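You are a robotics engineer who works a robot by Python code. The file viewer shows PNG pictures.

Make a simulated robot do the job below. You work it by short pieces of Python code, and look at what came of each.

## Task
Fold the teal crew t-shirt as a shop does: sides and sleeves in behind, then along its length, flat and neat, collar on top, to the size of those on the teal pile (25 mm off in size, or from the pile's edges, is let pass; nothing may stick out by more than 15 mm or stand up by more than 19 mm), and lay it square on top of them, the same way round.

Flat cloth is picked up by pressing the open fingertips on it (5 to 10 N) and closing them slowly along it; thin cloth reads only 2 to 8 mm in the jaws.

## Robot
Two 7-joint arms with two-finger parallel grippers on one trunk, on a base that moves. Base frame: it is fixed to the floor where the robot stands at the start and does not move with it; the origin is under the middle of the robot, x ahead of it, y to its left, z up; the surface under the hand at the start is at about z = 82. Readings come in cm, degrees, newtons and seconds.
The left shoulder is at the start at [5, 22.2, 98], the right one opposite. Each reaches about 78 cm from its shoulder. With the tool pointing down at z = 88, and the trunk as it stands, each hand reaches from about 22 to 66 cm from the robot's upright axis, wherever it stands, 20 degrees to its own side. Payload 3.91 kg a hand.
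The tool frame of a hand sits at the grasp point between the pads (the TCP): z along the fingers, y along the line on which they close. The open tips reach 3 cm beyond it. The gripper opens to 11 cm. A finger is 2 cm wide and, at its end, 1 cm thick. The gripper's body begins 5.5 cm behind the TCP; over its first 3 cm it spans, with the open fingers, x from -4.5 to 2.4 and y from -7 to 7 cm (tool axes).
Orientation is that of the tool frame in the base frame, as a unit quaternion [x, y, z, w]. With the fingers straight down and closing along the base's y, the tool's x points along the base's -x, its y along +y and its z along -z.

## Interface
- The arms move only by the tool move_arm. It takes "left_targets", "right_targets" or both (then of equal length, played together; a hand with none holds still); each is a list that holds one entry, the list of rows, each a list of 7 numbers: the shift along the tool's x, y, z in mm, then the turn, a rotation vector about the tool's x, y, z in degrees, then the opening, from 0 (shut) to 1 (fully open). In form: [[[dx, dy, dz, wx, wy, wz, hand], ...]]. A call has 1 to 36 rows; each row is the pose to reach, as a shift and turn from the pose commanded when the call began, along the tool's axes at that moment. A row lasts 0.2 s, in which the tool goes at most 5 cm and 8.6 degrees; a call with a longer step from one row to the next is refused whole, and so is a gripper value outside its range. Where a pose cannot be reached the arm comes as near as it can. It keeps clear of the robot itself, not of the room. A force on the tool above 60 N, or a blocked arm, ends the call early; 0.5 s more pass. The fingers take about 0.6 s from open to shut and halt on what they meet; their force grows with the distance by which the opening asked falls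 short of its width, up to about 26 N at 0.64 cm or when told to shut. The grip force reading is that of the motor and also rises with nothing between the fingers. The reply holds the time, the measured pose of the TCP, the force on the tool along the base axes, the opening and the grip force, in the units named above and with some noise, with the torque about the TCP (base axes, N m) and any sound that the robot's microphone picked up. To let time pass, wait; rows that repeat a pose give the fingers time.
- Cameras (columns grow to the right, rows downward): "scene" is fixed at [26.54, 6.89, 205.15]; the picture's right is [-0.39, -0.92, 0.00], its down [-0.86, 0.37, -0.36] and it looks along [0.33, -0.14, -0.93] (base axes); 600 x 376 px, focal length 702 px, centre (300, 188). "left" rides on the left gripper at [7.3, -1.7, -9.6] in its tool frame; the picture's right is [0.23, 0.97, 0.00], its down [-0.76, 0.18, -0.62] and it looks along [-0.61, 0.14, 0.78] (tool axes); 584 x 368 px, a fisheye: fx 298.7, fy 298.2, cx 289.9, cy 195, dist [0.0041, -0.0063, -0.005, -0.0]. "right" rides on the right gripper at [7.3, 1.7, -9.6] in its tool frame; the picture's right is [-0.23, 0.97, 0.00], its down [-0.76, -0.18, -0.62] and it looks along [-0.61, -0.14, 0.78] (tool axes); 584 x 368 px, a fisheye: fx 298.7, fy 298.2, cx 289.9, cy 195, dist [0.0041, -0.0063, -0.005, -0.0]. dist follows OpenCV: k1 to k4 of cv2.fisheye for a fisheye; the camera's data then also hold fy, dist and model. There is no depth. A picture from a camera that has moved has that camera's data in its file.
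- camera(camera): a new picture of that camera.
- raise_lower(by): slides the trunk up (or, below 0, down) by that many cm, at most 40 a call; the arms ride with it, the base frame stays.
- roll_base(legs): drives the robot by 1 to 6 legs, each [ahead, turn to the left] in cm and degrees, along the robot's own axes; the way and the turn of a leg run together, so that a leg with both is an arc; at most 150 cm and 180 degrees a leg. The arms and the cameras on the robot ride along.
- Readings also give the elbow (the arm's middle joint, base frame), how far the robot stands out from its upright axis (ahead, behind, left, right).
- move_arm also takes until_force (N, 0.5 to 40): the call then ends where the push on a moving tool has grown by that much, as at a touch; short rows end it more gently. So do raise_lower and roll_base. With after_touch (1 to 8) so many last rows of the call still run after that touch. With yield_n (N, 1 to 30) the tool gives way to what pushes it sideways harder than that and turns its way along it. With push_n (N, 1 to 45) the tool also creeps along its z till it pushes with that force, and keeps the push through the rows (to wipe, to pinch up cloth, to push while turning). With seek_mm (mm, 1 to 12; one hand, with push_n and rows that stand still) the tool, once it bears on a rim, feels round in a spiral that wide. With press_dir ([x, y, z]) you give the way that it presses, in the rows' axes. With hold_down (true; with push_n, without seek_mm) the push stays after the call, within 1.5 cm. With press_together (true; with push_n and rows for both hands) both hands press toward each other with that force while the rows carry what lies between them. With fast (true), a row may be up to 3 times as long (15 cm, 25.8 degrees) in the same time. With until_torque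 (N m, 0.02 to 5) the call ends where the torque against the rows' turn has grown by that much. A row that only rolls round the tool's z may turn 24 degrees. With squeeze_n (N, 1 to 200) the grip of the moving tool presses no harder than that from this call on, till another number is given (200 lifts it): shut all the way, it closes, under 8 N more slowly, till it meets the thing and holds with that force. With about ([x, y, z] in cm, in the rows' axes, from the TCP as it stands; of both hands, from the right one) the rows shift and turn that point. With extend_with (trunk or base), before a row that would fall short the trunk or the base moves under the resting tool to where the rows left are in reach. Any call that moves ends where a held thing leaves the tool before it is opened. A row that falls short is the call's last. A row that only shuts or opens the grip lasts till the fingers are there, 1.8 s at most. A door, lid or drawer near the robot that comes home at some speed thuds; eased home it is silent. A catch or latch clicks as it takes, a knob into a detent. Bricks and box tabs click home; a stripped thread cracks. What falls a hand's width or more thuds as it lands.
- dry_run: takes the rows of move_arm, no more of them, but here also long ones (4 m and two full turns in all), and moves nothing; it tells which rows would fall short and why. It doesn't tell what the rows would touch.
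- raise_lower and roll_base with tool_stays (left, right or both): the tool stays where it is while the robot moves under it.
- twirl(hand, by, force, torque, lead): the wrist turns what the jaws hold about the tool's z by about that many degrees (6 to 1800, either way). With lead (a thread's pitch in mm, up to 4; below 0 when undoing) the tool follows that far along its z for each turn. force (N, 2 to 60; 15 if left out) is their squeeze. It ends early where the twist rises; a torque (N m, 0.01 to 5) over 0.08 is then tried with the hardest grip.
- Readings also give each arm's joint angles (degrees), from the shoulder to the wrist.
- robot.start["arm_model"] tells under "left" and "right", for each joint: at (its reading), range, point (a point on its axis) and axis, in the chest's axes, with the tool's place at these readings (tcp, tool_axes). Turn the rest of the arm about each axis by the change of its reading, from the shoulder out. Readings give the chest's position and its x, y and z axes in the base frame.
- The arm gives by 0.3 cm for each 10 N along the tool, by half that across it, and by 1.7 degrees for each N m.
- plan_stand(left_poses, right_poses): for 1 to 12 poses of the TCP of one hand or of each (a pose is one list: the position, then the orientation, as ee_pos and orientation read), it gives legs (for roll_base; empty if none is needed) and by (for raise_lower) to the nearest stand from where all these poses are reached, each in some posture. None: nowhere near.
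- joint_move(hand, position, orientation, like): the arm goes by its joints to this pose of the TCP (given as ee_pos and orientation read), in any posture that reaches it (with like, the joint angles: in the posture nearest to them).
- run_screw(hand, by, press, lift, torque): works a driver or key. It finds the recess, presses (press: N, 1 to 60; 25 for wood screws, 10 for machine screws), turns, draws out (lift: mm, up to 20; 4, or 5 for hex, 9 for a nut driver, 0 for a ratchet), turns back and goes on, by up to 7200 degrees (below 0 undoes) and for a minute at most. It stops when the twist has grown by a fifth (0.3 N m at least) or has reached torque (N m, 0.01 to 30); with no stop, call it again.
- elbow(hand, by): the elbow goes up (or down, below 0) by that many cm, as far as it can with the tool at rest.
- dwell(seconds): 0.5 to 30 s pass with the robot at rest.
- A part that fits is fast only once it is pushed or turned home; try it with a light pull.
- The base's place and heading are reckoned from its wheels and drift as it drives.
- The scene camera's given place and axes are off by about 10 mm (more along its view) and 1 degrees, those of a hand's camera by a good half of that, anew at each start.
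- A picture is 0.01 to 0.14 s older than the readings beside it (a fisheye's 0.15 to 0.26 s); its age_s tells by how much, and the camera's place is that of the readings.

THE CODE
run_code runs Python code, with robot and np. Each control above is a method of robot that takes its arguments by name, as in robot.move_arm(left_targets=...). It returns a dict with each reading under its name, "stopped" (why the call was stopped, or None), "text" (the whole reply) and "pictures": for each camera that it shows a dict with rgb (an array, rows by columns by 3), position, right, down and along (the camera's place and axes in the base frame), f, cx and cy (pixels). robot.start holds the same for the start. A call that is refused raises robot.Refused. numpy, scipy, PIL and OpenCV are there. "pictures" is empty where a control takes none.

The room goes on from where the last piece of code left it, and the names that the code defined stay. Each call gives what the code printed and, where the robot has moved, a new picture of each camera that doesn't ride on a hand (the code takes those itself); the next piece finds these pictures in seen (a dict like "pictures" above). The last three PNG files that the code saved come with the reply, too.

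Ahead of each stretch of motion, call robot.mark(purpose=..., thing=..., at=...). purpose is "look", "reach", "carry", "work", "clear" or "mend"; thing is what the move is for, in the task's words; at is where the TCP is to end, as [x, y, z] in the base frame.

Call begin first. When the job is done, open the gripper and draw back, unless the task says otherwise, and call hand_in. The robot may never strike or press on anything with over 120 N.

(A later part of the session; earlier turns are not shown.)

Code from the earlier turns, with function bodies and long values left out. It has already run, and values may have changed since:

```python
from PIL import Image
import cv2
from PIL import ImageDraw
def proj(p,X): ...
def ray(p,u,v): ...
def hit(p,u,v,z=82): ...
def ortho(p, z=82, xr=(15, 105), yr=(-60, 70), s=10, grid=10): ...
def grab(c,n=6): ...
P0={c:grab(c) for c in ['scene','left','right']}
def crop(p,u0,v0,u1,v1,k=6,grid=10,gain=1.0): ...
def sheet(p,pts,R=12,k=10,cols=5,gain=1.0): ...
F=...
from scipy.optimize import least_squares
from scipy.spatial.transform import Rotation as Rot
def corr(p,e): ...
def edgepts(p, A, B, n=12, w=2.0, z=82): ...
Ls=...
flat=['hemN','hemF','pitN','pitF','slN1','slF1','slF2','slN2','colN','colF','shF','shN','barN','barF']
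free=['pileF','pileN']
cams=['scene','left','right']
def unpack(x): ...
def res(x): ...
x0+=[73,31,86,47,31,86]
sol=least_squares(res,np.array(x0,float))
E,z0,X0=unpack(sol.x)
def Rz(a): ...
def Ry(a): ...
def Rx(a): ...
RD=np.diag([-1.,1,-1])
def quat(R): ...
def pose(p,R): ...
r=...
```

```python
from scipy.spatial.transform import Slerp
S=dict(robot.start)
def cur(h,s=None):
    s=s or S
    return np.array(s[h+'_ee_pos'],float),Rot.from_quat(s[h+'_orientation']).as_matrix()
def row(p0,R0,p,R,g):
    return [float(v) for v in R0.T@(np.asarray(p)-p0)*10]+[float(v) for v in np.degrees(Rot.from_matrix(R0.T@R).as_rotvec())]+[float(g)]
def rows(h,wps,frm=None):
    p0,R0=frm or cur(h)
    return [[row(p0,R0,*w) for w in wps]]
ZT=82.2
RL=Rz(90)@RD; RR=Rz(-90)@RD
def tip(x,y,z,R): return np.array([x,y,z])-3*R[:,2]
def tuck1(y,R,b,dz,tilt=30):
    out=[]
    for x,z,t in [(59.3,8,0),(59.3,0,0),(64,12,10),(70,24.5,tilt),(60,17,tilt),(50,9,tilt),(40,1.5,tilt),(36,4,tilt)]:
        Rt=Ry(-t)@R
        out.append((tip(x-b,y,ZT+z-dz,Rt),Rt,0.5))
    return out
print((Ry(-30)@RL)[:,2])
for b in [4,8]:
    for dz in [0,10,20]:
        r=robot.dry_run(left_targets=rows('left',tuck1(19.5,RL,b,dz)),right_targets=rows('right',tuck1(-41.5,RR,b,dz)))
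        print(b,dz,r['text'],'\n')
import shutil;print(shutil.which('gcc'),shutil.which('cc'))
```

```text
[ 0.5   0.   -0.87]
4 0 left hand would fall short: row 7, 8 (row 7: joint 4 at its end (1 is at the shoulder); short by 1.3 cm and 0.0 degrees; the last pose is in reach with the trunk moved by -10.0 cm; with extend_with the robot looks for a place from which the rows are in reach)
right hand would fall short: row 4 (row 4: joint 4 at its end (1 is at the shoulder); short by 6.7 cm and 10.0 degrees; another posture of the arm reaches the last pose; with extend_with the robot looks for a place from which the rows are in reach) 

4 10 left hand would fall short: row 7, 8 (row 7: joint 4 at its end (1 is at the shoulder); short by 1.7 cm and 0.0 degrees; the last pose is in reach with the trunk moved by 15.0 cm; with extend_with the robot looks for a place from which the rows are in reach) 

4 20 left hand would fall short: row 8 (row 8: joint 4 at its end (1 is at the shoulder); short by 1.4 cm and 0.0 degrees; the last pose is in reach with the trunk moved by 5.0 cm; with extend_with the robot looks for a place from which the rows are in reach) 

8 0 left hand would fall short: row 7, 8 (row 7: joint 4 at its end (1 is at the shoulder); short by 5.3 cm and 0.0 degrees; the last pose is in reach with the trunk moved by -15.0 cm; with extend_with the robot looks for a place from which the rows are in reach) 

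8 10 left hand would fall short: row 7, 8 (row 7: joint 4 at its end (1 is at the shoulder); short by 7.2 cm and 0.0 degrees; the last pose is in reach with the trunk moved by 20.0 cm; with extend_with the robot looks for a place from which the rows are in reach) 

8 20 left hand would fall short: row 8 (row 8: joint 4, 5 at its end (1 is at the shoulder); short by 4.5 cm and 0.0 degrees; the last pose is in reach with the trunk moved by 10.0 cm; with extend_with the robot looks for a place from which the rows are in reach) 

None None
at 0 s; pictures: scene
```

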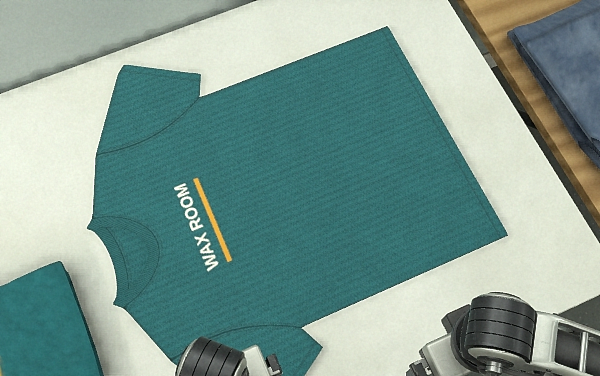

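```python
AM=robot.start['arm_model']
def rodr(a,t):
    K=np.array([[0,-a[2],a[1]],[a[2],0,-a[0]],[-a[1],a[0],0]]);return np.eye(3)+np.sin(t)*K+(1-np.cos(t))*K@K
def fk(h,q):
    m=AM[h];R=np.eye(3);t=np.zeros(3);pts=[];axs=[]
    for i in range(7):
        a=np.array(m['axis'][i]);a/=np.linalg.norm(a);c=np.array(m['point'][i])
        pts.append(R@c+t);axs.append(R@a)
        Ri=rodr(a,np.radians(q[i]-m['at'][i]));t=R@(c-Ri@c)+t;R=R@Ri
    return R@np.array(m['tcp'])+t,R@np.array(m['tool_axes']).T,np.array(pts),np.array(axs)
def ik(h,p,R,q0,it=40):
    rg=np.array(AM[h]['range']);q=np.array(q0,float)
    for k in range(it):
        pp,RR_,pts,axs=fk(h,q)
        e=np.r_[p-pp,20*Rot.from_matrix(R@RR_.T).as_rotvec()]
        J=np.vstack([np.cross(axs,pp-pts).T,20*axs.T])
        Ji=J.T@np.linalg.inv(J@J.T+1.0*np.eye(6))
        lo=np.clip(25-(q-rg[:,0]),0,None);hi=np.clip(25-(rg[:,1]-q),0,None)
        dq=Ji@e+(np.eye(7)-Ji@J)@np.radians(lo-hi)*.2*(k<it-8)
        dq*=min(1,.3/max(np.abs(dq).max(),1e-9))
        q=np.clip(q+np.degrees(dq),rg[:,0],rg[:,1])
    pp,RR_,pts,axs=fk(h,q)
    return q,np.linalg.norm(p-pp),np.degrees(Rot.from_matrix(R@RR_.T).magnitude()),pts
def chk(h,wps,stand,q0=None,verbose=True):
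    bx,by,hd,cz=stand;Rb=Rz(hd);c=np.array([bx,by,cz]);q=np.array(q0 if q0 is not None else S[h+'_joint angles']);rg=np.array(AM[h]['range']);worst=99
    for w in wps:
        q,ep,er,pts=ik(h,Rb.T@(w[0]-c),Rb.T@w[1],q)
        mg=np.minimum(q-rg[:,0],rg[:,1]-q);m=mg.min() if ep<.1 else -ep
        worst=min(worst,m)
        if verbose: print(h[0],w[0],q.round(0),'err %.1f'%ep,'elb',(Rb@pts[3]+c).round(0),'mg %.0f j%d'%(mg.min(),mg.argmin()+1))
    return worst,q
for st in [(4,0,0,108),(4,0,10,108),(4,0,10,114),(6,0,12,110),(6,0,12,118)]:
    print(st,[round(chk(h,tuck1(y,R,0,0,25),st,verbose=False)[0],1) for h,y,R in [('left',19.5,RL),('right',-41.5,RR)]])
for h,y,R in [('left',19.5,RL),('right',-41.5,RR)]: chk(h,tuck1(y,R,0,0,25),(4,0,10,112))
```

```text
(4, 0, 0, 108) [np.float64(-5.3), np.float64(9.3)]
(4, 0, 10, 108) [np.float64(0.1), np.float64(6.2)]
(4, 0, 10, 114) [np.float64(2.8), np.float64(8.7)]
(6, 0, 12, 110) [np.float64(-1.2), np.float64(4.3)]
(6, 0, 12, 118) [np.float64(4.1), np.float64(9.7)]
l [59.3 19.5 93.2] [ 105.    8. -125.   52.  -57.   75.  -64.] err 0.0 elb [ 33.  30. 119.] mg 22 j3
l [59.3 19.5 85.2] [  95.    7. -122.   49.  -65.   70.  -64.] err 0.0 elb [ 34.  30. 113.] mg 25 j3
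l [63.48 19.5  97.15] [ 105.    7. -119.   47.  -64.   73.  -65.] err 0.0 elb [ 33.  30. 119.] mg 28 j3
l [ 68.73  19.5  109.42] [ 111.    0. -115.   30.  -66.   73.  -73.] err 0.0 elb [ 33.  26. 122.] mg 23 j2
l [ 58.73  19.5  101.92] [ 120.   22. -122.   84.  -78.   57.  -42.] err 0.0 elb [ 28.  36. 125.] mg 25 j3
l [48.73 19.5  93.92] [ 116.   33. -123.  113. -102.   56.  -17.] err 0.0 elb [ 26.  41. 122.] mg 24 j3
l [38.73 19.5  86.42] [ 102.   41. -123.  133. -128.   64.    3.] err 0.0 elb [ 25.  45. 116.] mg 11 j4
l [34.73 19.5  88.92] [ 106.   45. -122.  142. -127.   69.    6.] err 0.0 elb [ 23.  46. 117.] mg 2 j4
r [ 59.3 -41.5  93.2] [ 111.   65. -123.   68.  -77.   81.  -80.] err 0.0 elb [ 31. -44. 116.] mg 24 j3
r [ 59.3 -41.5  85.2] [  99.   63. -122.   65.  -76.   70.  -81.] err 0.0 elb [ 32. -44. 113.] mg 25 j3
r [ 63.48 -41.5   97.15] [ 112.   63. -119.   64.  -79.   77.  -81.] err 0.0 elb [ 31. -44. 117.] mg 28 j3
r [ 68.73 -41.5  109.42] [ 120.   57. -113.   53.  -80.   77.  -85.] err 0.0 elb [ 33. -42. 120.] mg 34 j3
r [ 58.73 -41.5  101.92] [ 127.   82. -118.   92.  -93.   75.  -71.] err 0.0 elb [ 23. -49. 115.] mg 29 j3
r [ 48.73 -41.5   93.92] [ 126.  105. -120.  115. -106.   74.  -67.] err 0.0 elb [ 13. -51. 108.] mg 27 j3
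r [ 38.73 -41.5   86.42] [ 112.  126. -121.  130. -116.   65.  -71.] err 0.0 elb [  3. -48. 105.] mg 14 j4
r [ 34.73 -41.5   88.92] [  98.  133. -108.  136. -110.   62.  -73.] err 0.0 elb [ -2. -47. 109.] mg 8 j4
at 0 s; pictures: none, as the robot has not moved
```

```python
LOG=[]
def upd(r,show=True):
    global S
    S=dict(r)
    if show:
        print('t',r['t'],'stopped',r['stopped'],'base',r.get('robot x, y, heading'),'chest',r.get('chest position'))
        for h in ['left','right']:
            print(' ',h,r[h+'_ee_pos'],'z-axis',cur(h)[1][:,2],'F',r[h+'_wrist_force'],'w',r[h+'_grip_width'],'gf',r[h+'_grasp_force'],'q',r[h+'_joint angles'])
        ex=[l for l in r['text'].split('\n') if not any(l.startswith(k) for k in ['t:','left_','right_','trunk travel','robot x','chest','stands out'])]
        if ex: print('  ',ex)
    return r
def ease(n,a=.25):
    t=(np.arange(n*20)+.5)/(n*20);v=np.minimum(1,np.minimum(t,1-t)/a);s=np.cumsum(v)/v.sum();return s[19::20]
def line(A,B,n,bump=(0,0,0)):
    # A,B = (p,R,g)
    sl=Slerp([0,1],Rot.from_matrix([A[1],B[1]]));out=[]
    for s in ease(n):
        s=min(s,1);out.append((np.array(A[0])*(1-s)+np.array(B[0])*s+np.array(bump)*np.sin(np.pi*s),sl(s).as_matrix(),A[2]*(1-s)+B[2]*s))
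    return out
def now(h): 
    p,R=cur(h);return (p,R,float(np.clip(S[h+'_grip_width']/11,0,1)))
def go(L=None,R=None,frm=None,**kw):
    a={}
    if L: a['left_targets']=rows('left',L,frm and frm.get('left'))
    if R: a['right_targets']=rows('right',R,frm and frm.get('right'))
    return upd(robot.move_arm(**a,**kw))
def cam(c,n=4): return corr(grab(c,n),E[c])
robot.mark(purpose='reach',thing='teal t-shirt, near fold line at shoulder and hem',at=[59.2,19.3,85.2])
upd(robot.raise_lower(by=16,tool_stays='both'))
upd(robot.roll_base(legs=[[5,8]]))
go(line(now('left'),(tip(59.2,19.3,ZT+5,RL),RL,.5),16),line(now('right'),(tip(59.2,-41.5,ZT+5,RR),RR,.5),16))
raw1={c:grab(c,4) for c in cams}
im=Image.new('RGB',(1168,368));im.paste(Image.fromarray(raw1['left']['rgb']),(0,0));im.paste(Image.fromarray(raw1['right']['rgb']),(584,0));im.save('a.png')
ortho(corr(raw1['left'],E['left']),z=ZT,xr=(40,85),yr=(5,50),s=18,grid=5).save('b.png')
ortho(corr(raw1['right'],E['right']),z=ZT,xr=(35,80),yr=(-70,-25),s=18,grid=5).save('c.png')
```

```text
t 2.8 stopped None base [-0.14, 0.32, 0.0] chest [0.0, -0.0, 113.81]
  left [38.57, 11.96, 111.4] z-axis [ 0.  0. -1.] F [-0.6, 0.0, 0.2] w 11.0 gf 0.1 q [148.8, 25.1, -131.6, 105.0, -40.8, 74.3, -127.3]
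  right [30.12, -16.03, 116.12] z-axis [ 0.  0. -1.] F [0.5, 0.4, 0.7] w 11.0 gf 0.1 q [158.1, 41.0, -122.9, 118.2, -40.1, 86.7, -119.6]
t 4.3 stopped None base [4.79, 0.27, 7.9] chest [4.87, 0.29, 113.8]
  left [41.43, 17.41, 111.53] z-axis [ 0.  0. -1.] F [-0.6, 0.0, -1.3] w 11.0 gf 0.1 q [148.9, 25.1, -131.5, 104.9, -40.7, 74.5, -127.4]
  right [36.88, -11.44, 116.26] z-axis [ 0.  0. -1.] F [1.1, 1.4, 2.8] w 11.0 gf 0.0 q [158.2, 41.0, -122.8, 118.0, -40.0, 86.9, -119.5]
t 8.1 stopped None base [4.82, 0.27, 7.9] chest [4.9, 0.3, 113.85]
  left [59.25, 19.32, 90.21] z-axis [-0. -0. -1.] F [-1.1, 0.9, -0.1] w 5.42 gf 0.0 q [101.2, 12.4, -124.4, 59.4, -62.6, 69.6, -59.4]
  right [59.25, -41.53, 90.21] z-axis [-0.  0. -1.] F [0.3, 1.6, 0.1] w 5.42 gf 0.0 q [104.7, 61.9, -123.7, 67.5, -75.1, 74.0, -80.7]
   ["left joints allow a turn about the tool's z of: [110.0, -240.0]", "right joints allow a turn about the tool's z of: [250.0, -90.0]"]
at 8 s; pictures: scene, a.png, b.png, c.png
```

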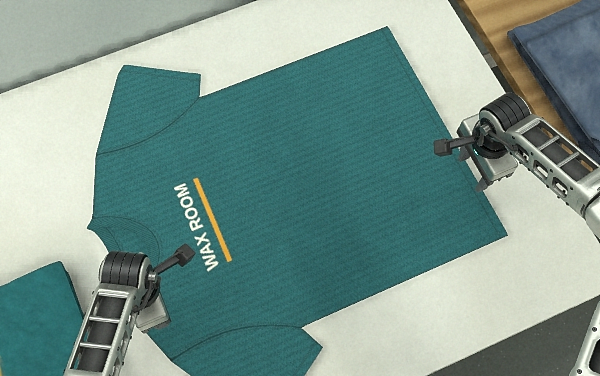

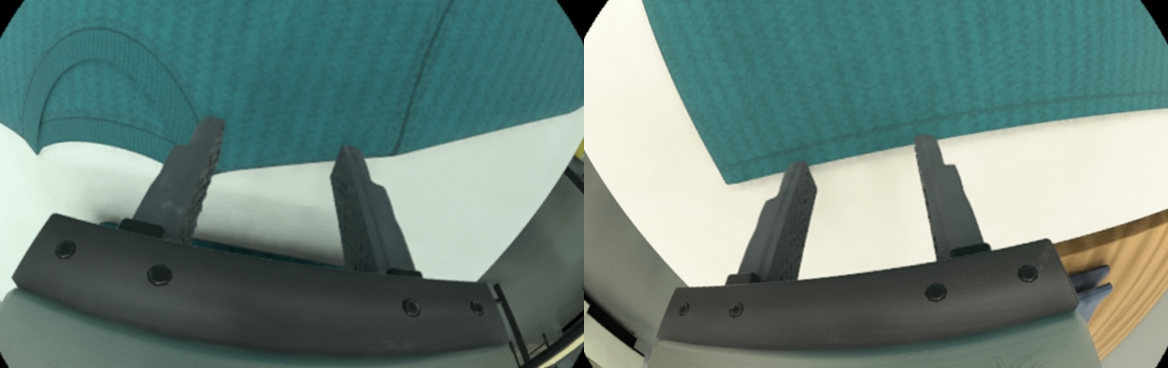

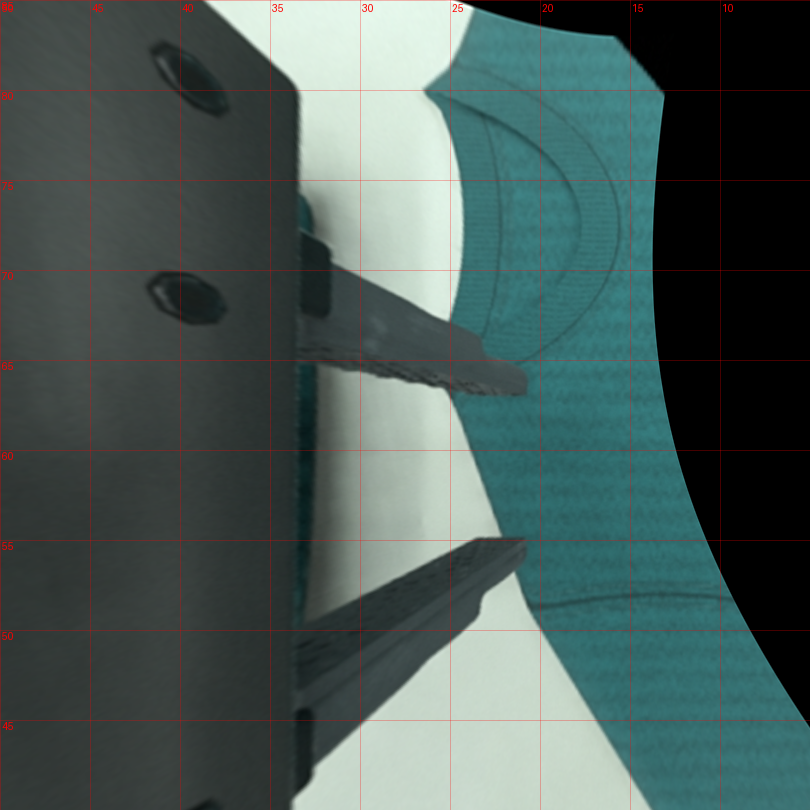

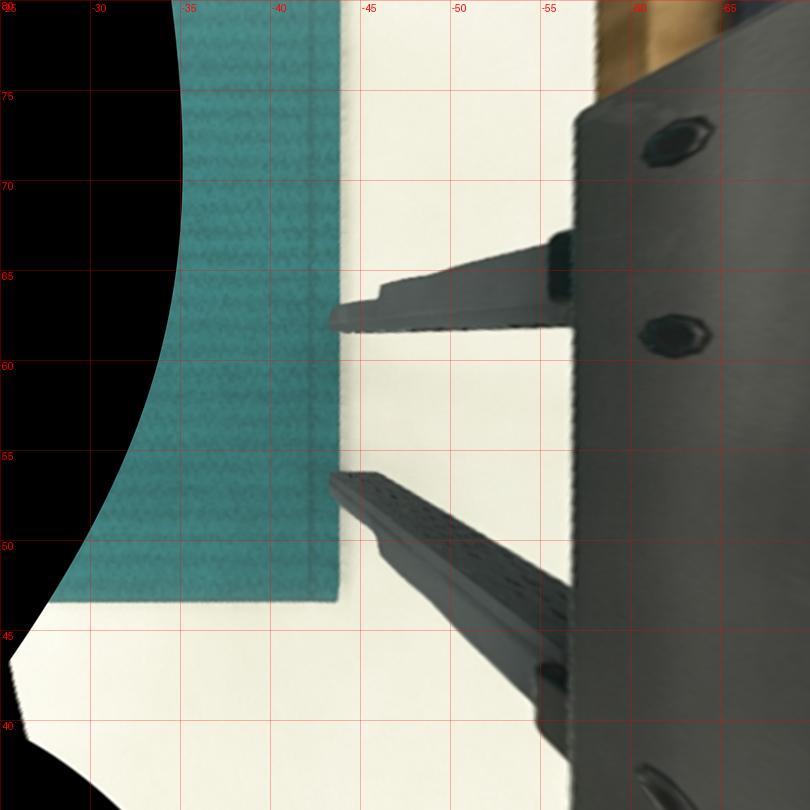

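```python
def pair(a='a.png',n=3,gain=1.0):
    global raw
    raw={c:grab(c,n) for c in cams}
    im=Image.new('RGB',(1168,368));im.paste(Image.fromarray(raw['left']['rgb']),(0,0));im.paste(Image.fromarray(raw['right']['rgb']),(584,0))
    im=im.resize((1752,552),Image.BICUBIC);im.save(a);return raw
yL,yR=19.6,-41.3
go(line(now('left'),(tip(59.6,yL,ZT+1.0,RL),RL,.5),5),line(now('right'),(tip(58.8,yR,ZT+1.0,RR),RR,.5),5))
z=lambda g:[0,0,0,0,0,0,float(g)]
rw=[z(.5)]*7+[z(g) for g in np.linspace(.45,0,10)]+[z(0)]*2
upd(robot.move_arm(left_targets=[rw],right_targets=[rw],push_n=7))
pair();
```

```text
t 9.5 stopped None base [4.82, 0.27, 7.9] chest [4.91, 0.3, 113.85]
  left [59.59, 19.62, 86.11] z-axis [-0.    0.01 -1.  ] F [-0.6, 0.0, 1.0] w 5.42 gf 0.0 q [96.1, 11.0, -125.2, 55.7, -64.4, 66.6, -60.4]
  right [58.79, -41.29, 86.18] z-axis [-0.  0. -1.] F [-0.7, 0.1, 1.4] w 5.42 gf 0.1 q [99.3, 61.5, -123.7, 67.4, -75.2, 68.5, -80.3]
   ["left joints allow a turn about the tool's z of: [110.0, -240.0]", "right joints allow a turn about the tool's z of: [250.0, -90.0]"]
t 20.1 stopped None base [4.82, 0.27, 7.9] chest [4.8, 0.32, 113.86]
  left [59.57, 19.54, 85.2] z-axis [ 0.  0. -1.] F [-0.1, 1.0, 7.3] w 0.59 gf 4.9 q [94.8, 10.7, -125.0, 54.9, -65.0, 65.7, -60.7]
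  right [58.86, -41.26, 85.27] z-axis [ 0.01  0.01 -1.  ] F [-0.9, 2.2, 7.9] w 0.34 gf 26.1 q [97.4, 61.0, -123.0, 66.5, -75.0, 67.1, -80.5]
   ["left joints allow a turn about the tool's z of: [110.0, -240.0]", "right joints allow a turn about the tool's z of: [250.0, -90.0]"]
at 20 s; pictures: scene, a.png
```

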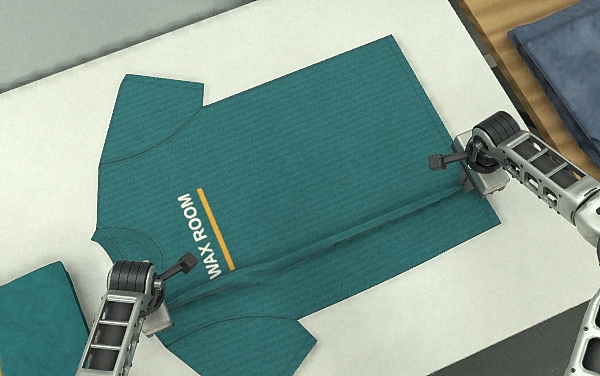

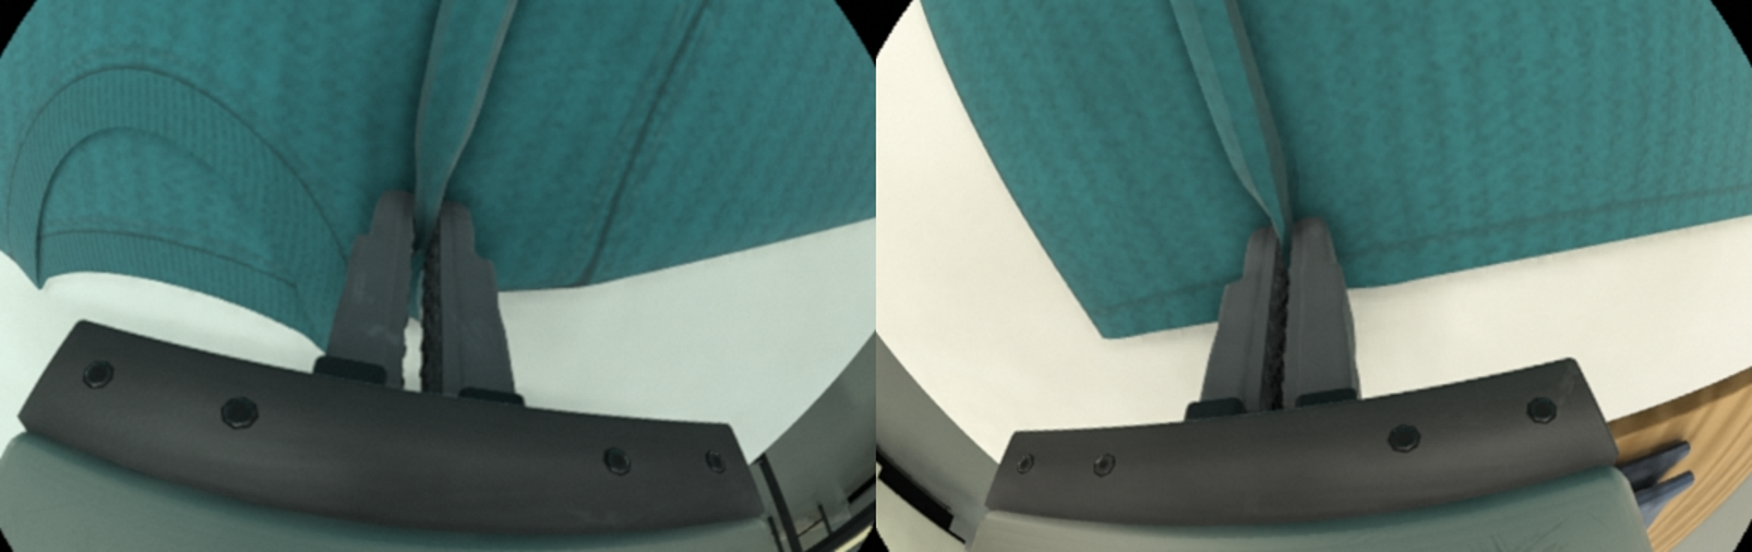

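```python
r=robot.camera(camera='scene');print(r['text'])
ortho(cam('scene'),z=ZT,xr=(25,120),yr=(-62,55),s=11,grid=5).save('a.png')
crop(grab('left'),230,0,370,140,k=6,gain=1.5).save('b.png')
crop(grab('right'),190,0,330,140,k=6,gain=1.5).save('c.png')
```

```text
taken
at 20 s; pictures: a.png, b.png, c.png
```

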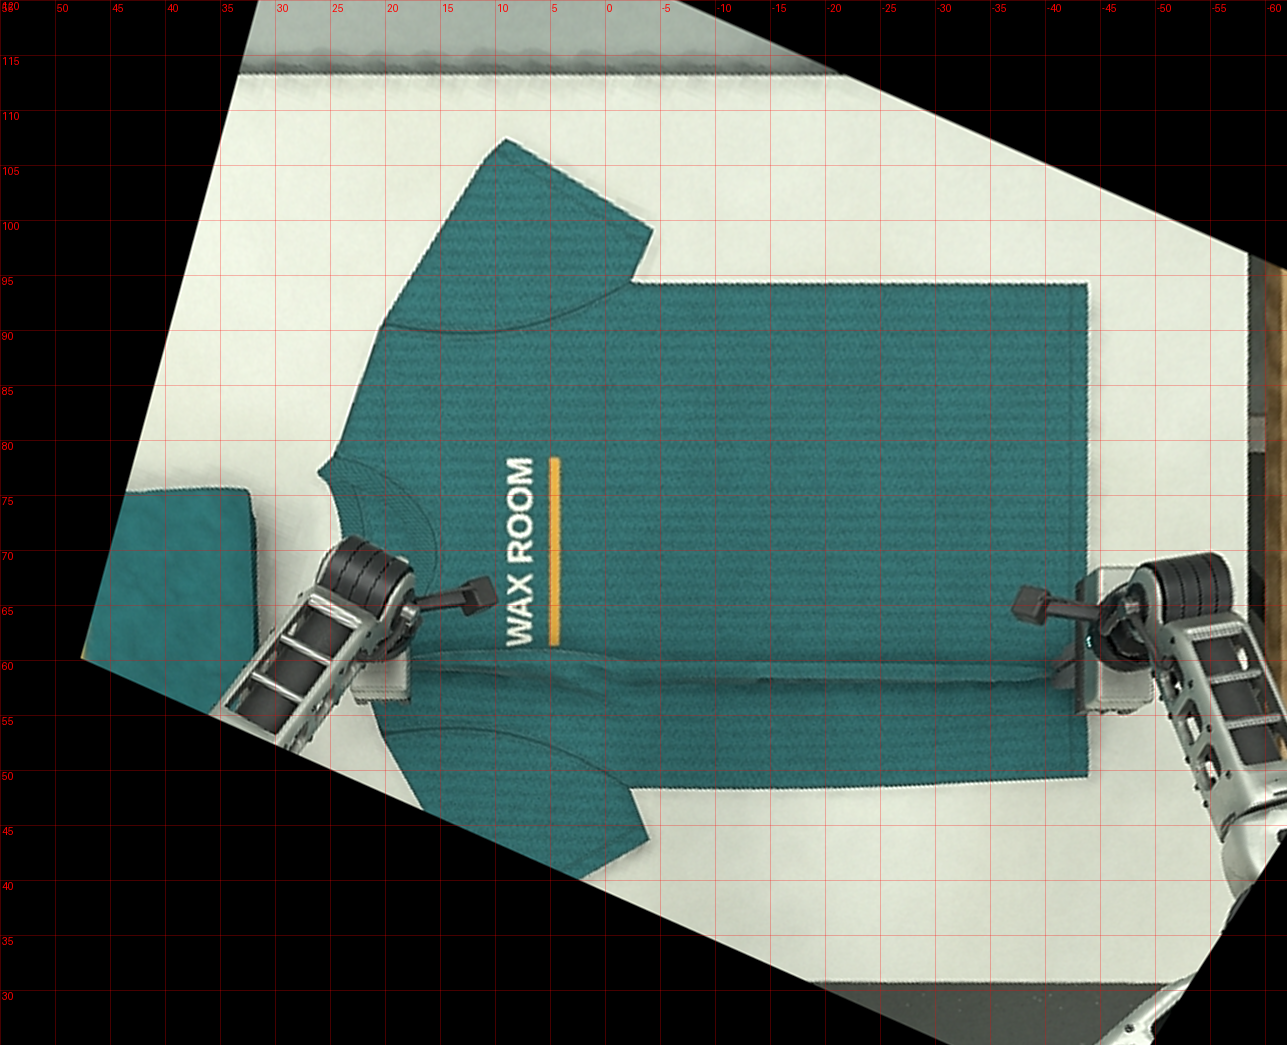

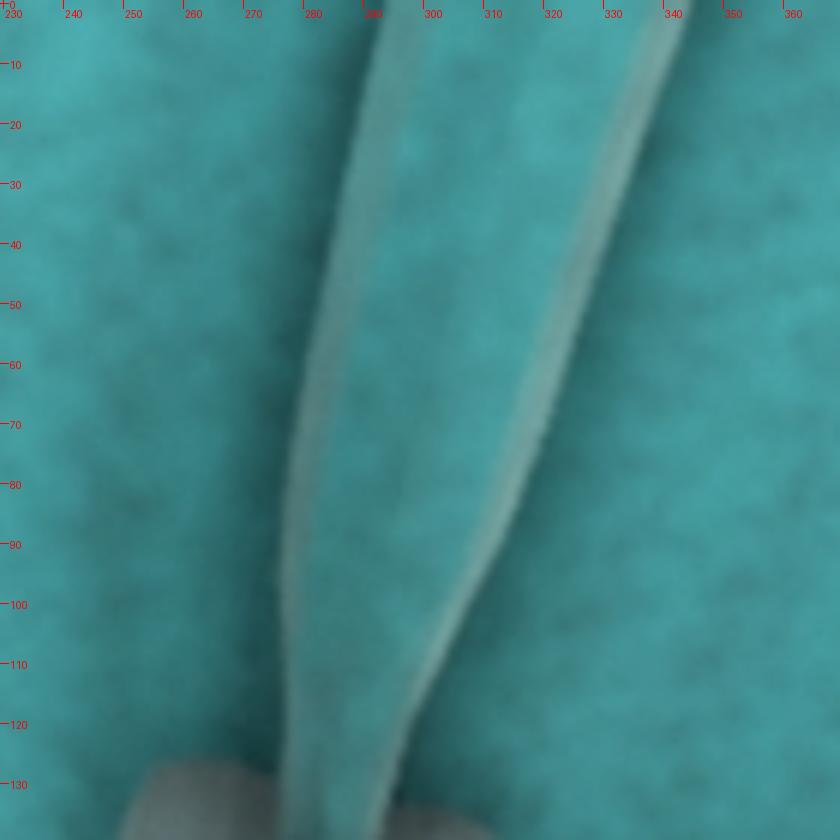

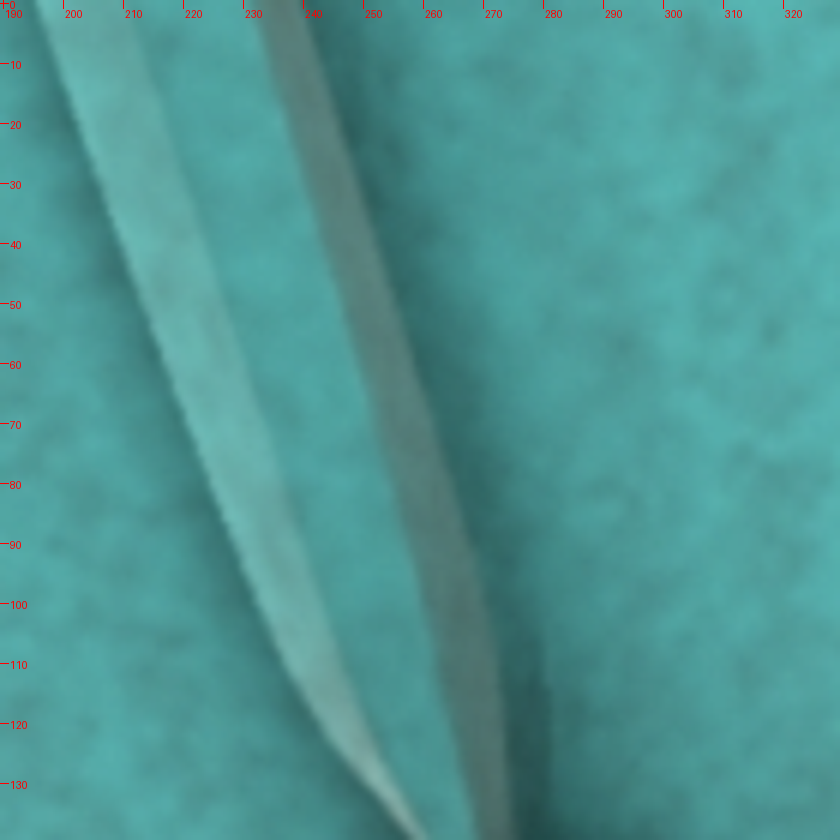

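```python
robot.mark(purpose='work',thing='teal t-shirt, near side and sleeve folded in behind',at=[42,19.8,86])
def wp(h,x,z,t,sp=0.,g=0.):
    R=Ry(-t)@(RL if h=='left' else RR)
    y=(yL+sp) if h=='left' else (yR-sp)
    return (tip(x+(0.4 if h=='left' else -0.4),y,ZT+z,R),R,g)
def sh(h): 
    p,R=cur(h);return (p,R,0.)
go(*[[(sh(h)[0],sh(h)[1],0.)]*2+line(sh(h),wp(h,60.5,4,3,.2),4) for h in ['left','right']])
if min(S['left_grasp_force'],S['right_grasp_force'])>15 and min(S['left_grip_width'],S['right_grip_width'])>.15:
    go(*[line(sh(h),wp(h,69,26,20,.3),14) for h in ['left','right']])
pair();
ortho(corr(raw['scene'],E['scene']),z=ZT,xr=(25,120),yr=(-62,55),s=11,grid=5).save('b.png')
```

```text
t 21.7 stopped None base [4.82, 0.27, 7.9] chest [4.9, 0.3, 113.85]
  left [60.7, 19.82, 88.88] z-axis [ 0.05  0.01 -1.  ] F [-1.9, -1.5, -2.3] w 0.56 gf 5.3 q [98.9, 12.0, -123.9, 56.8, -65.5, 66.8, -60.2]
  right [59.9, -41.46, 88.9] z-axis [ 0.05 -0.   -1.  ] F [0.3, -0.9, 1.3] w 0.34 gf 26.1 q [101.9, 62.4, -121.7, 68.1, -77.3, 70.2, -79.7]
   ["left joints allow a turn about the tool's z of: [110.0, -240.0]", "right joints allow a turn about the tool's z of: [250.0, -90.0]"]
at 22 s; pictures: scene, a.png, b.png
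```

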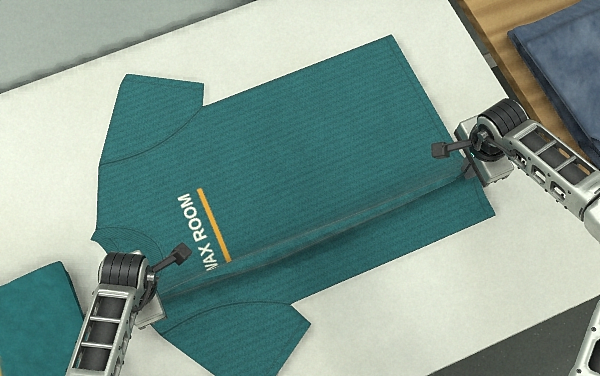

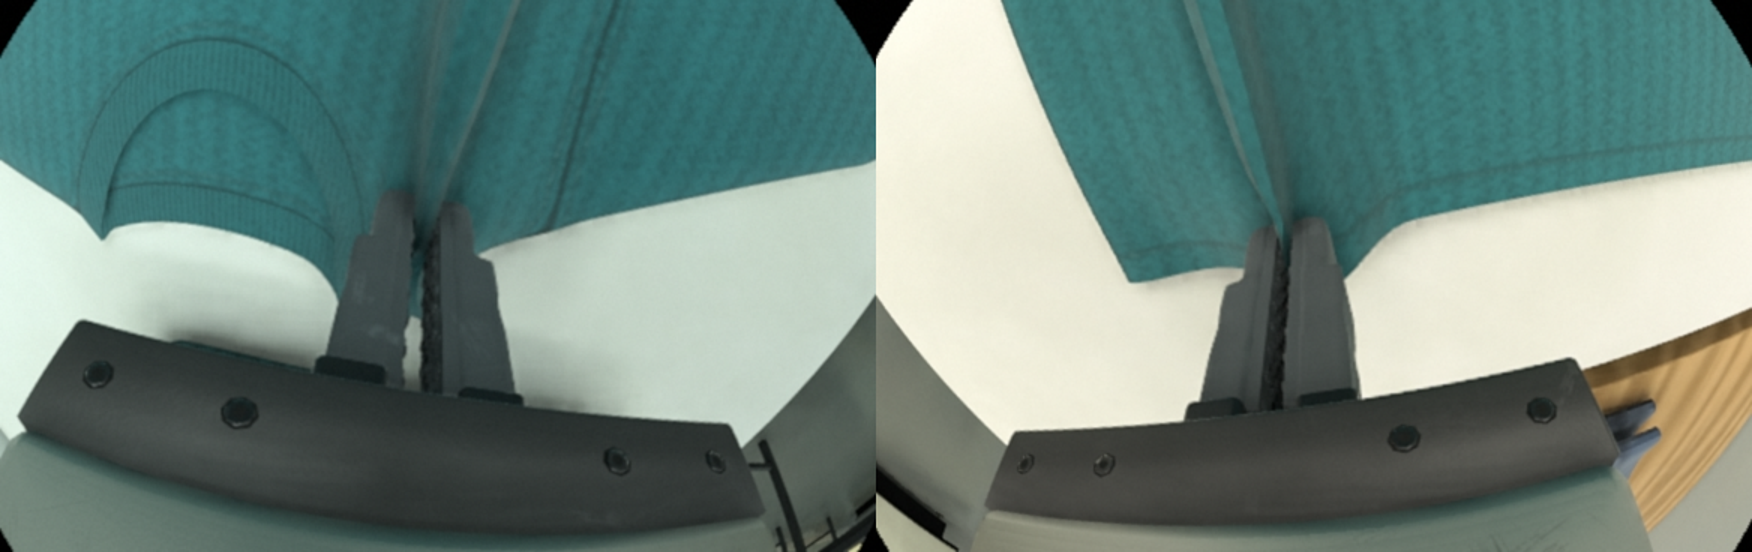

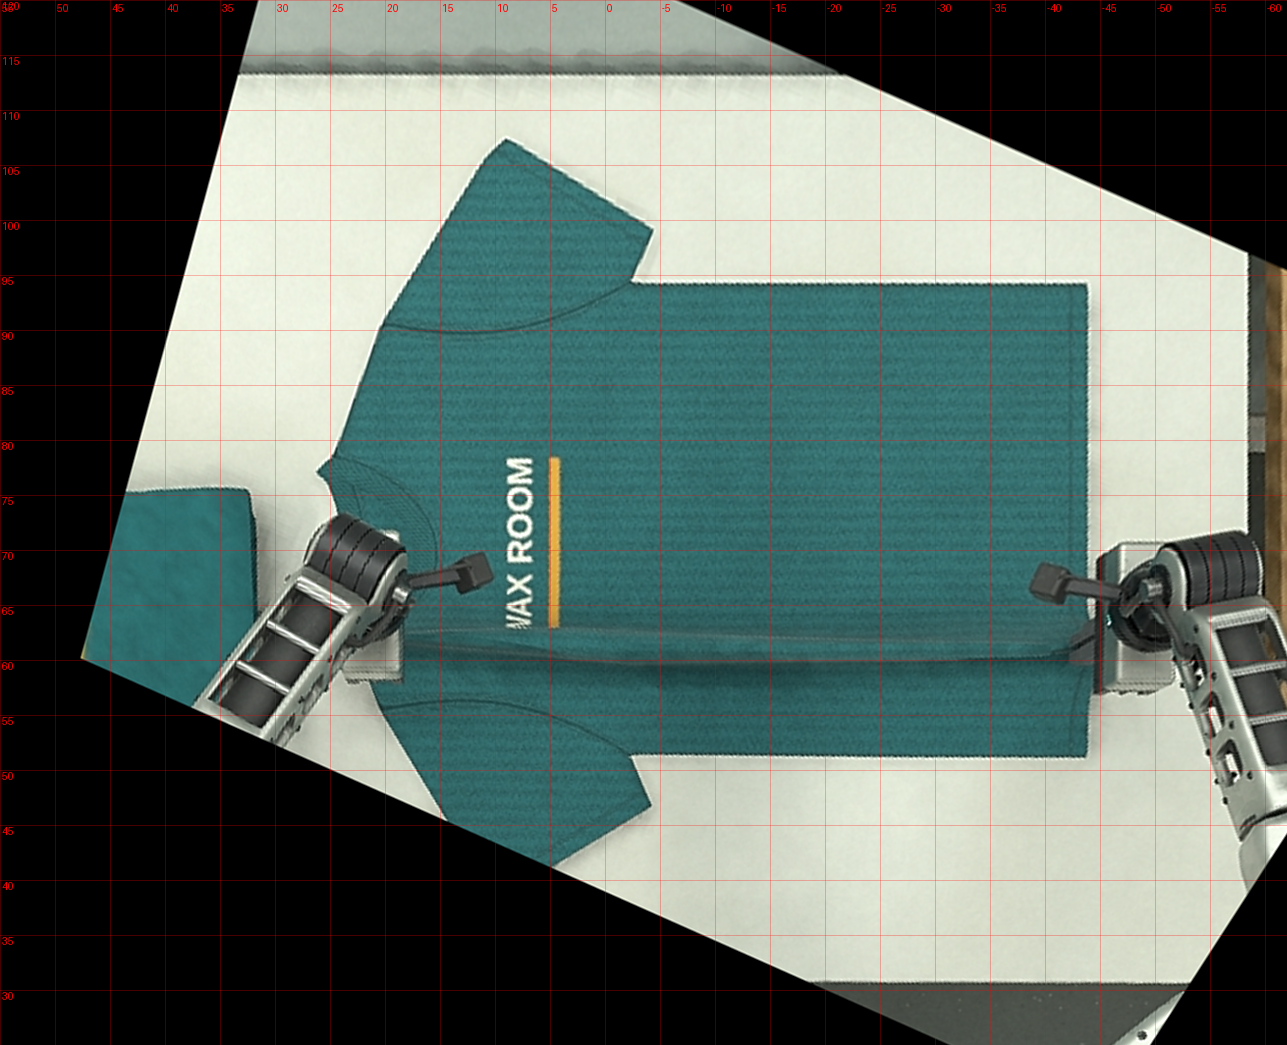

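```python
go(*[line(sh(h),wp(h,69,26,20,.2),14) for h in ['left','right']])
pair();
ortho(corr(raw['scene'],E['scene']),z=ZT,xr=(25,120),yr=(-62,55),s=11,grid=5).save('b.png')
```

```text
t 25.3 stopped None base [4.82, 0.27, 7.9] chest [4.91, 0.31, 113.7]
  left [68.37, 19.92, 110.93] z-axis [ 0.35 -0.   -0.94] F [-0.5, -2.1, -1.8] w 0.56 gf 4.7 q [112.8, 4.9, -114.7, 34.9, -65.5, 77.2, -70.6]
  right [67.5, -41.37, 110.98] z-axis [ 0.35 -0.   -0.94] F [-0.4, 0.4, 1.9] w 0.34 gf 25.7 q [120.1, 54.0, -113.3, 52.6, -78.8, 81.5, -86.0]
   ["left joints allow a turn about the tool's z of: [100.0, -250.0]", "right joints allow a turn about the tool's z of: [260.0, -80.0]"]
at 26 s; pictures: scene, a.png, b.png
```

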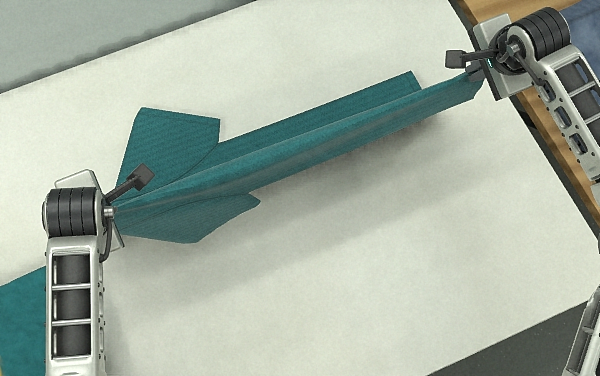

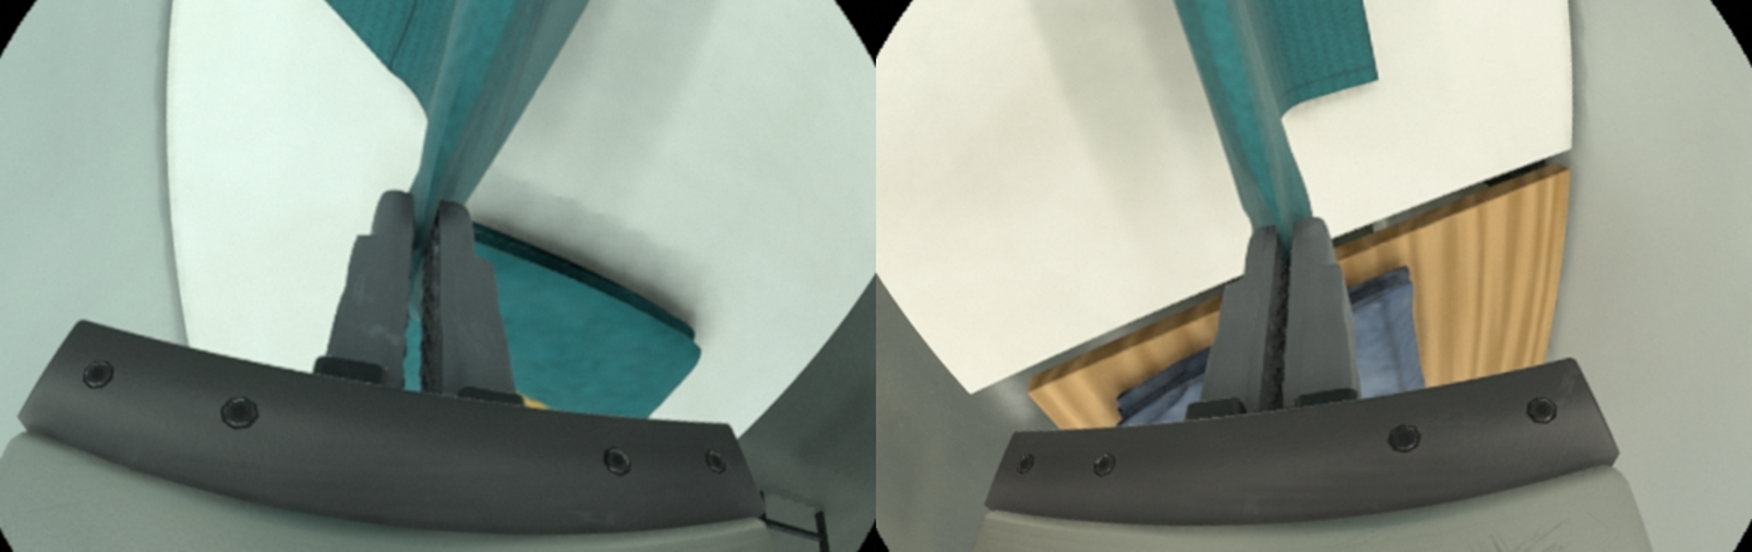

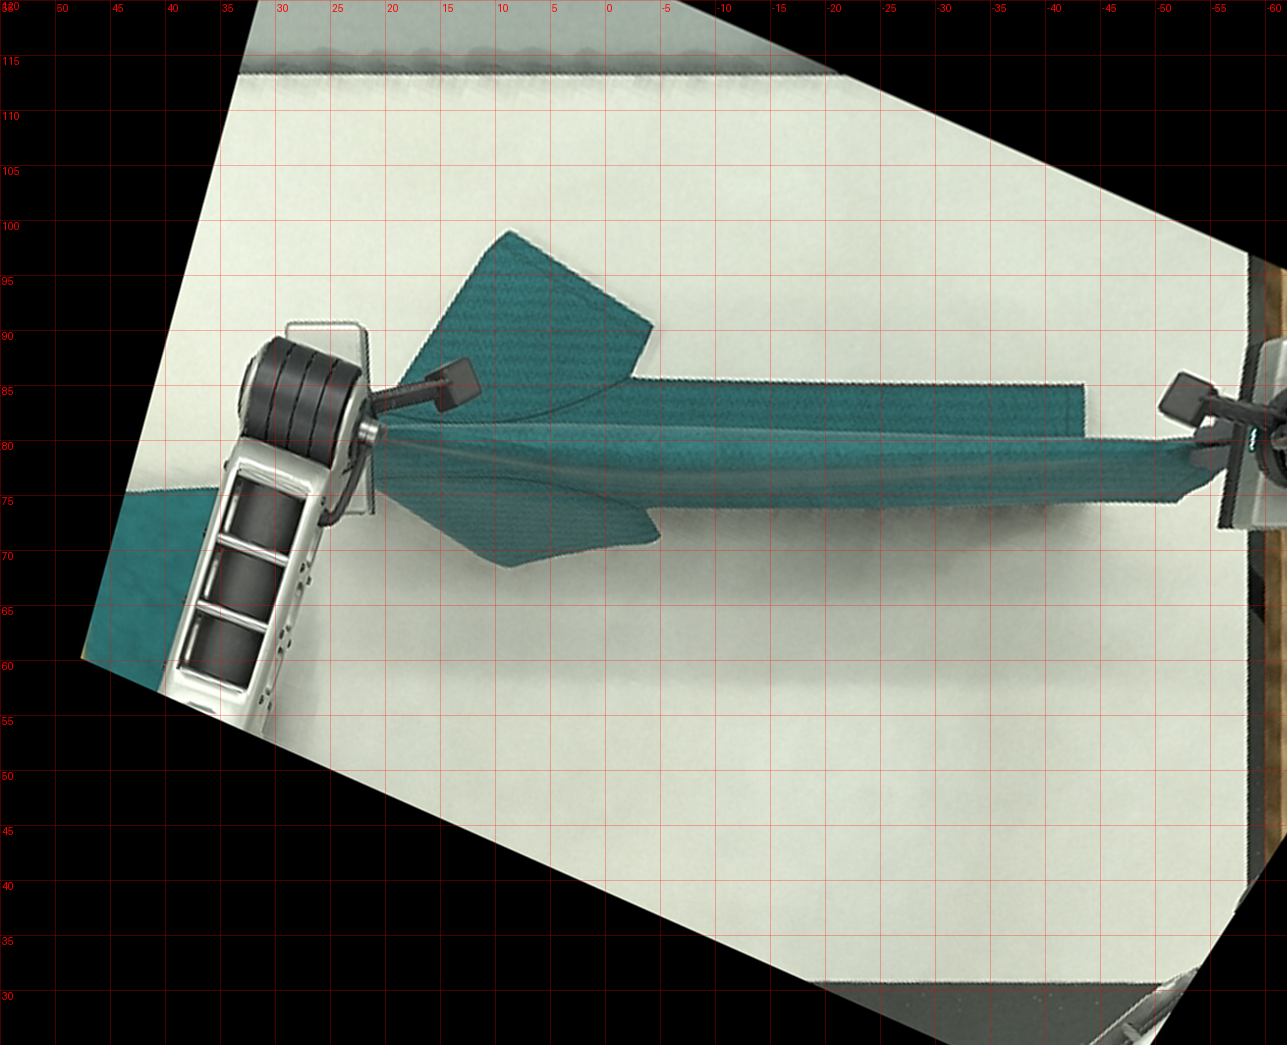

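```python
from scipy.interpolate import PchipInterpolator
def spline(keys,n,a=.15):
    K=np.array(keys,float);d=np.r_[0,np.cumsum(np.linalg.norm(np.diff(K[:,:2],axis=0),axis=1))]
    f=PchipInterpolator(d/d[-1],K);return [f(min(s,1)) for s in ease(n,a)]
def stand(): 
    c=S['chest position'];return (c[0],c[1],S['robot x, y, heading'][2],c[2])
keys=[(69,26,20),(67.8,22.6,21),(63.5,20.6,22),(57.5,15.0,25),(53.2,10.3,27),(48.8,8.0,28),(44,3.6,30),(41,1.3,30)]
path=spline(keys,24)
rel=[(41,1.3,30,.2,0),(40.6,1.7,29,.2,.22),(39.3,2.8,22,.2,.25),(38,4.5,14,.2,.3),(38,7,6,.2,.4)]
for h in ['left','right']:
    chk(h,[wp(h,*k,.2) for k in path[3::4]]+[wp(h,*k) for k in rel],stand())
r=robot.dry_run(**{h+'_targets':rows(h,[wp(h,*k,.2) for k in path]+[wp(h,*k) for k in rel]) for h in ['left','right']});print(r['text'])
```

```text
l [ 66.83  19.8  107.32] [ 114.   12. -117.   52.  -68.   70.  -62.] err 0.0 elb [ 33.  31. 125.] mg 30 j3
l [ 60.22  19.8  103.56] [ 120.   23. -122.   83.  -77.   60.  -44.] err 0.0 elb [ 30.  37. 127.] mg 25 j3
l [54.91 19.8  97.95] [ 117.   31. -123.  102.  -95.   55.  -26.] err 0.0 elb [ 29.  40. 125.] mg 24 j3
l [48.94 19.8  93.5 ] [ 112.   38. -123.  118. -113.   58.  -10.] err 0.0 elb [ 27.  43. 122.] mg 24 j3
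l [43.16 19.8  88.62] [ 101.   43. -123.  130. -133.   64.    3.] err 0.0 elb [ 27.  45. 117.] mg 14 j4
l [39.9 19.8 86.1] [  94.   45. -122.  135. -142.   68.    7.] err 0.0 elb [ 26.  46. 114.] mg 9 j4
l [39.9 19.8 86.1] [  94.   45. -122.  135. -142.   68.    7.] err 0.0 elb [ 26.  46. 114.] mg 9 j4
l [39.55 19.8  86.52] [  95.   46. -122.  135. -140.   68.    6.] err 0.0 elb [ 26.  46. 115.] mg 9 j4
l [38.58 19.8  87.78] [  99.   46. -120.  135. -126.   67.    1.] err 0.0 elb [ 26.  46. 116.] mg 9 j4
l [37.67 19.8  89.61] [ 104.   45. -119.  133. -110.   68.   -7.] err 0.0 elb [ 26.  46. 118.] mg 11 j4
l [38.09 19.8  92.18] [ 108.   44. -116.  127.  -93.   70.  -16.] err 0.0 elb [ 26.  45. 120.] mg 17 j4
r [ 66.03 -41.5  107.32] [ 119.   61. -115.   64.  -81.   77.  -81.] err 0.0 elb [ 31. -44. 121.] mg 32 j3
r [ 59.42 -41.5  103.56] [ 124.   77. -117.   89.  -90.   74.  -72.] err 0.0 elb [ 24. -48. 118.] mg 30 j3
r [ 54.11 -41.5   97.95] [ 123.   91. -120.  105. -100.   69.  -67.] err 0.0 elb [ 18. -50. 113.] mg 27 j3
r [ 48.14 -41.5   93.5 ] [ 121.  106. -122.  118. -109.   67.  -66.] err 0.0 elb [ 12. -51. 109.] mg 25 j3
r [ 42.36 -41.5   88.62] [ 113.  119. -123.  127. -118.   58.  -67.] err 0.0 elb [  5. -49. 108.] mg 17 j4
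r [ 39.1 -41.5  86.1] [ 103.  123. -123.  129. -122.   50.  -66.] err 0.0 elb [  2. -49. 109.] mg 15 j4
r [ 39.1 -41.5  86.1] [ 101.  122. -122.  129. -122.   49.  -65.] err 0.0 elb [  3. -49. 110.] mg 15 j4
r [ 38.75 -41.5   86.52] [ 100.  123. -120.  130. -120.   50.  -66.] err 0.0 elb [  2. -49. 110.] mg 14 j4
r [ 37.78 -41.5   87.78] [  98.  121. -114.  130. -113.   59.  -67.] err 0.0 elb [  3. -49. 111.] mg 14 j4
r [ 36.87 -41.5   89.61] [  97.  118. -107.  129. -105.   70.  -68.] err 0.0 elb [  5. -50. 112.] mg 15 j4
r [ 37.29 -41.5   92.18] [  97.  112. -101.  125.  -97.   83.  -68.] err 0.0 elb [  8. -50. 112.] mg 19 j4
every row is in reach
at 26 s; pictures: scene
```

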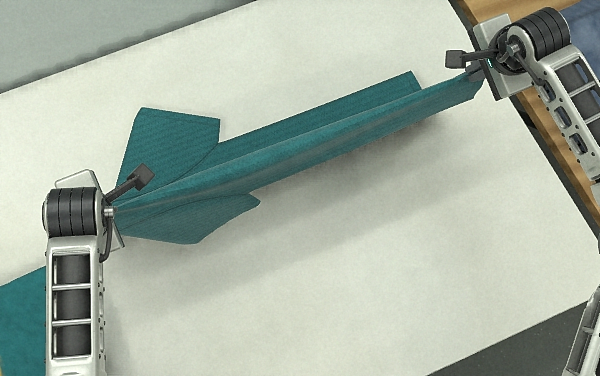

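```python
path=spline(keys[:4],10,.2)
go(*[[wp(h,*k,.2) for k in path] for h in ['left','right']])
pair();
ortho(corr(raw['scene'],E['scene']),z=ZT,xr=(25,120),yr=(-62,55),s=11,grid=5).save('b.png')
```

```text
t 28.5 stopped None base [4.82, 0.27, 7.9] chest [4.93, 0.3, 113.77]
  left [56.63, 19.8, 99.99] z-axis [ 0.42  0.   -0.91] F [0.9, -0.8, 0.2] w 0.56 gf 5.1 q [121.3, 27.3, -126.5, 96.3, -85.6, 53.2, -31.8]
  right [55.87, -41.5, 99.93] z-axis [ 0.41  0.   -0.91] F [1.4, 1.0, 0.9] w 0.34 gf 26.6 q [121.0, 86.7, -116.0, 99.9, -96.3, 71.6, -68.3]
   ["left joints allow a turn about the tool's z of: [140.0, -210.0]", "right joints allow a turn about the tool's z of: [240.0, -100.0]"]
at 29 s; pictures: scene, a.png, b.png
```

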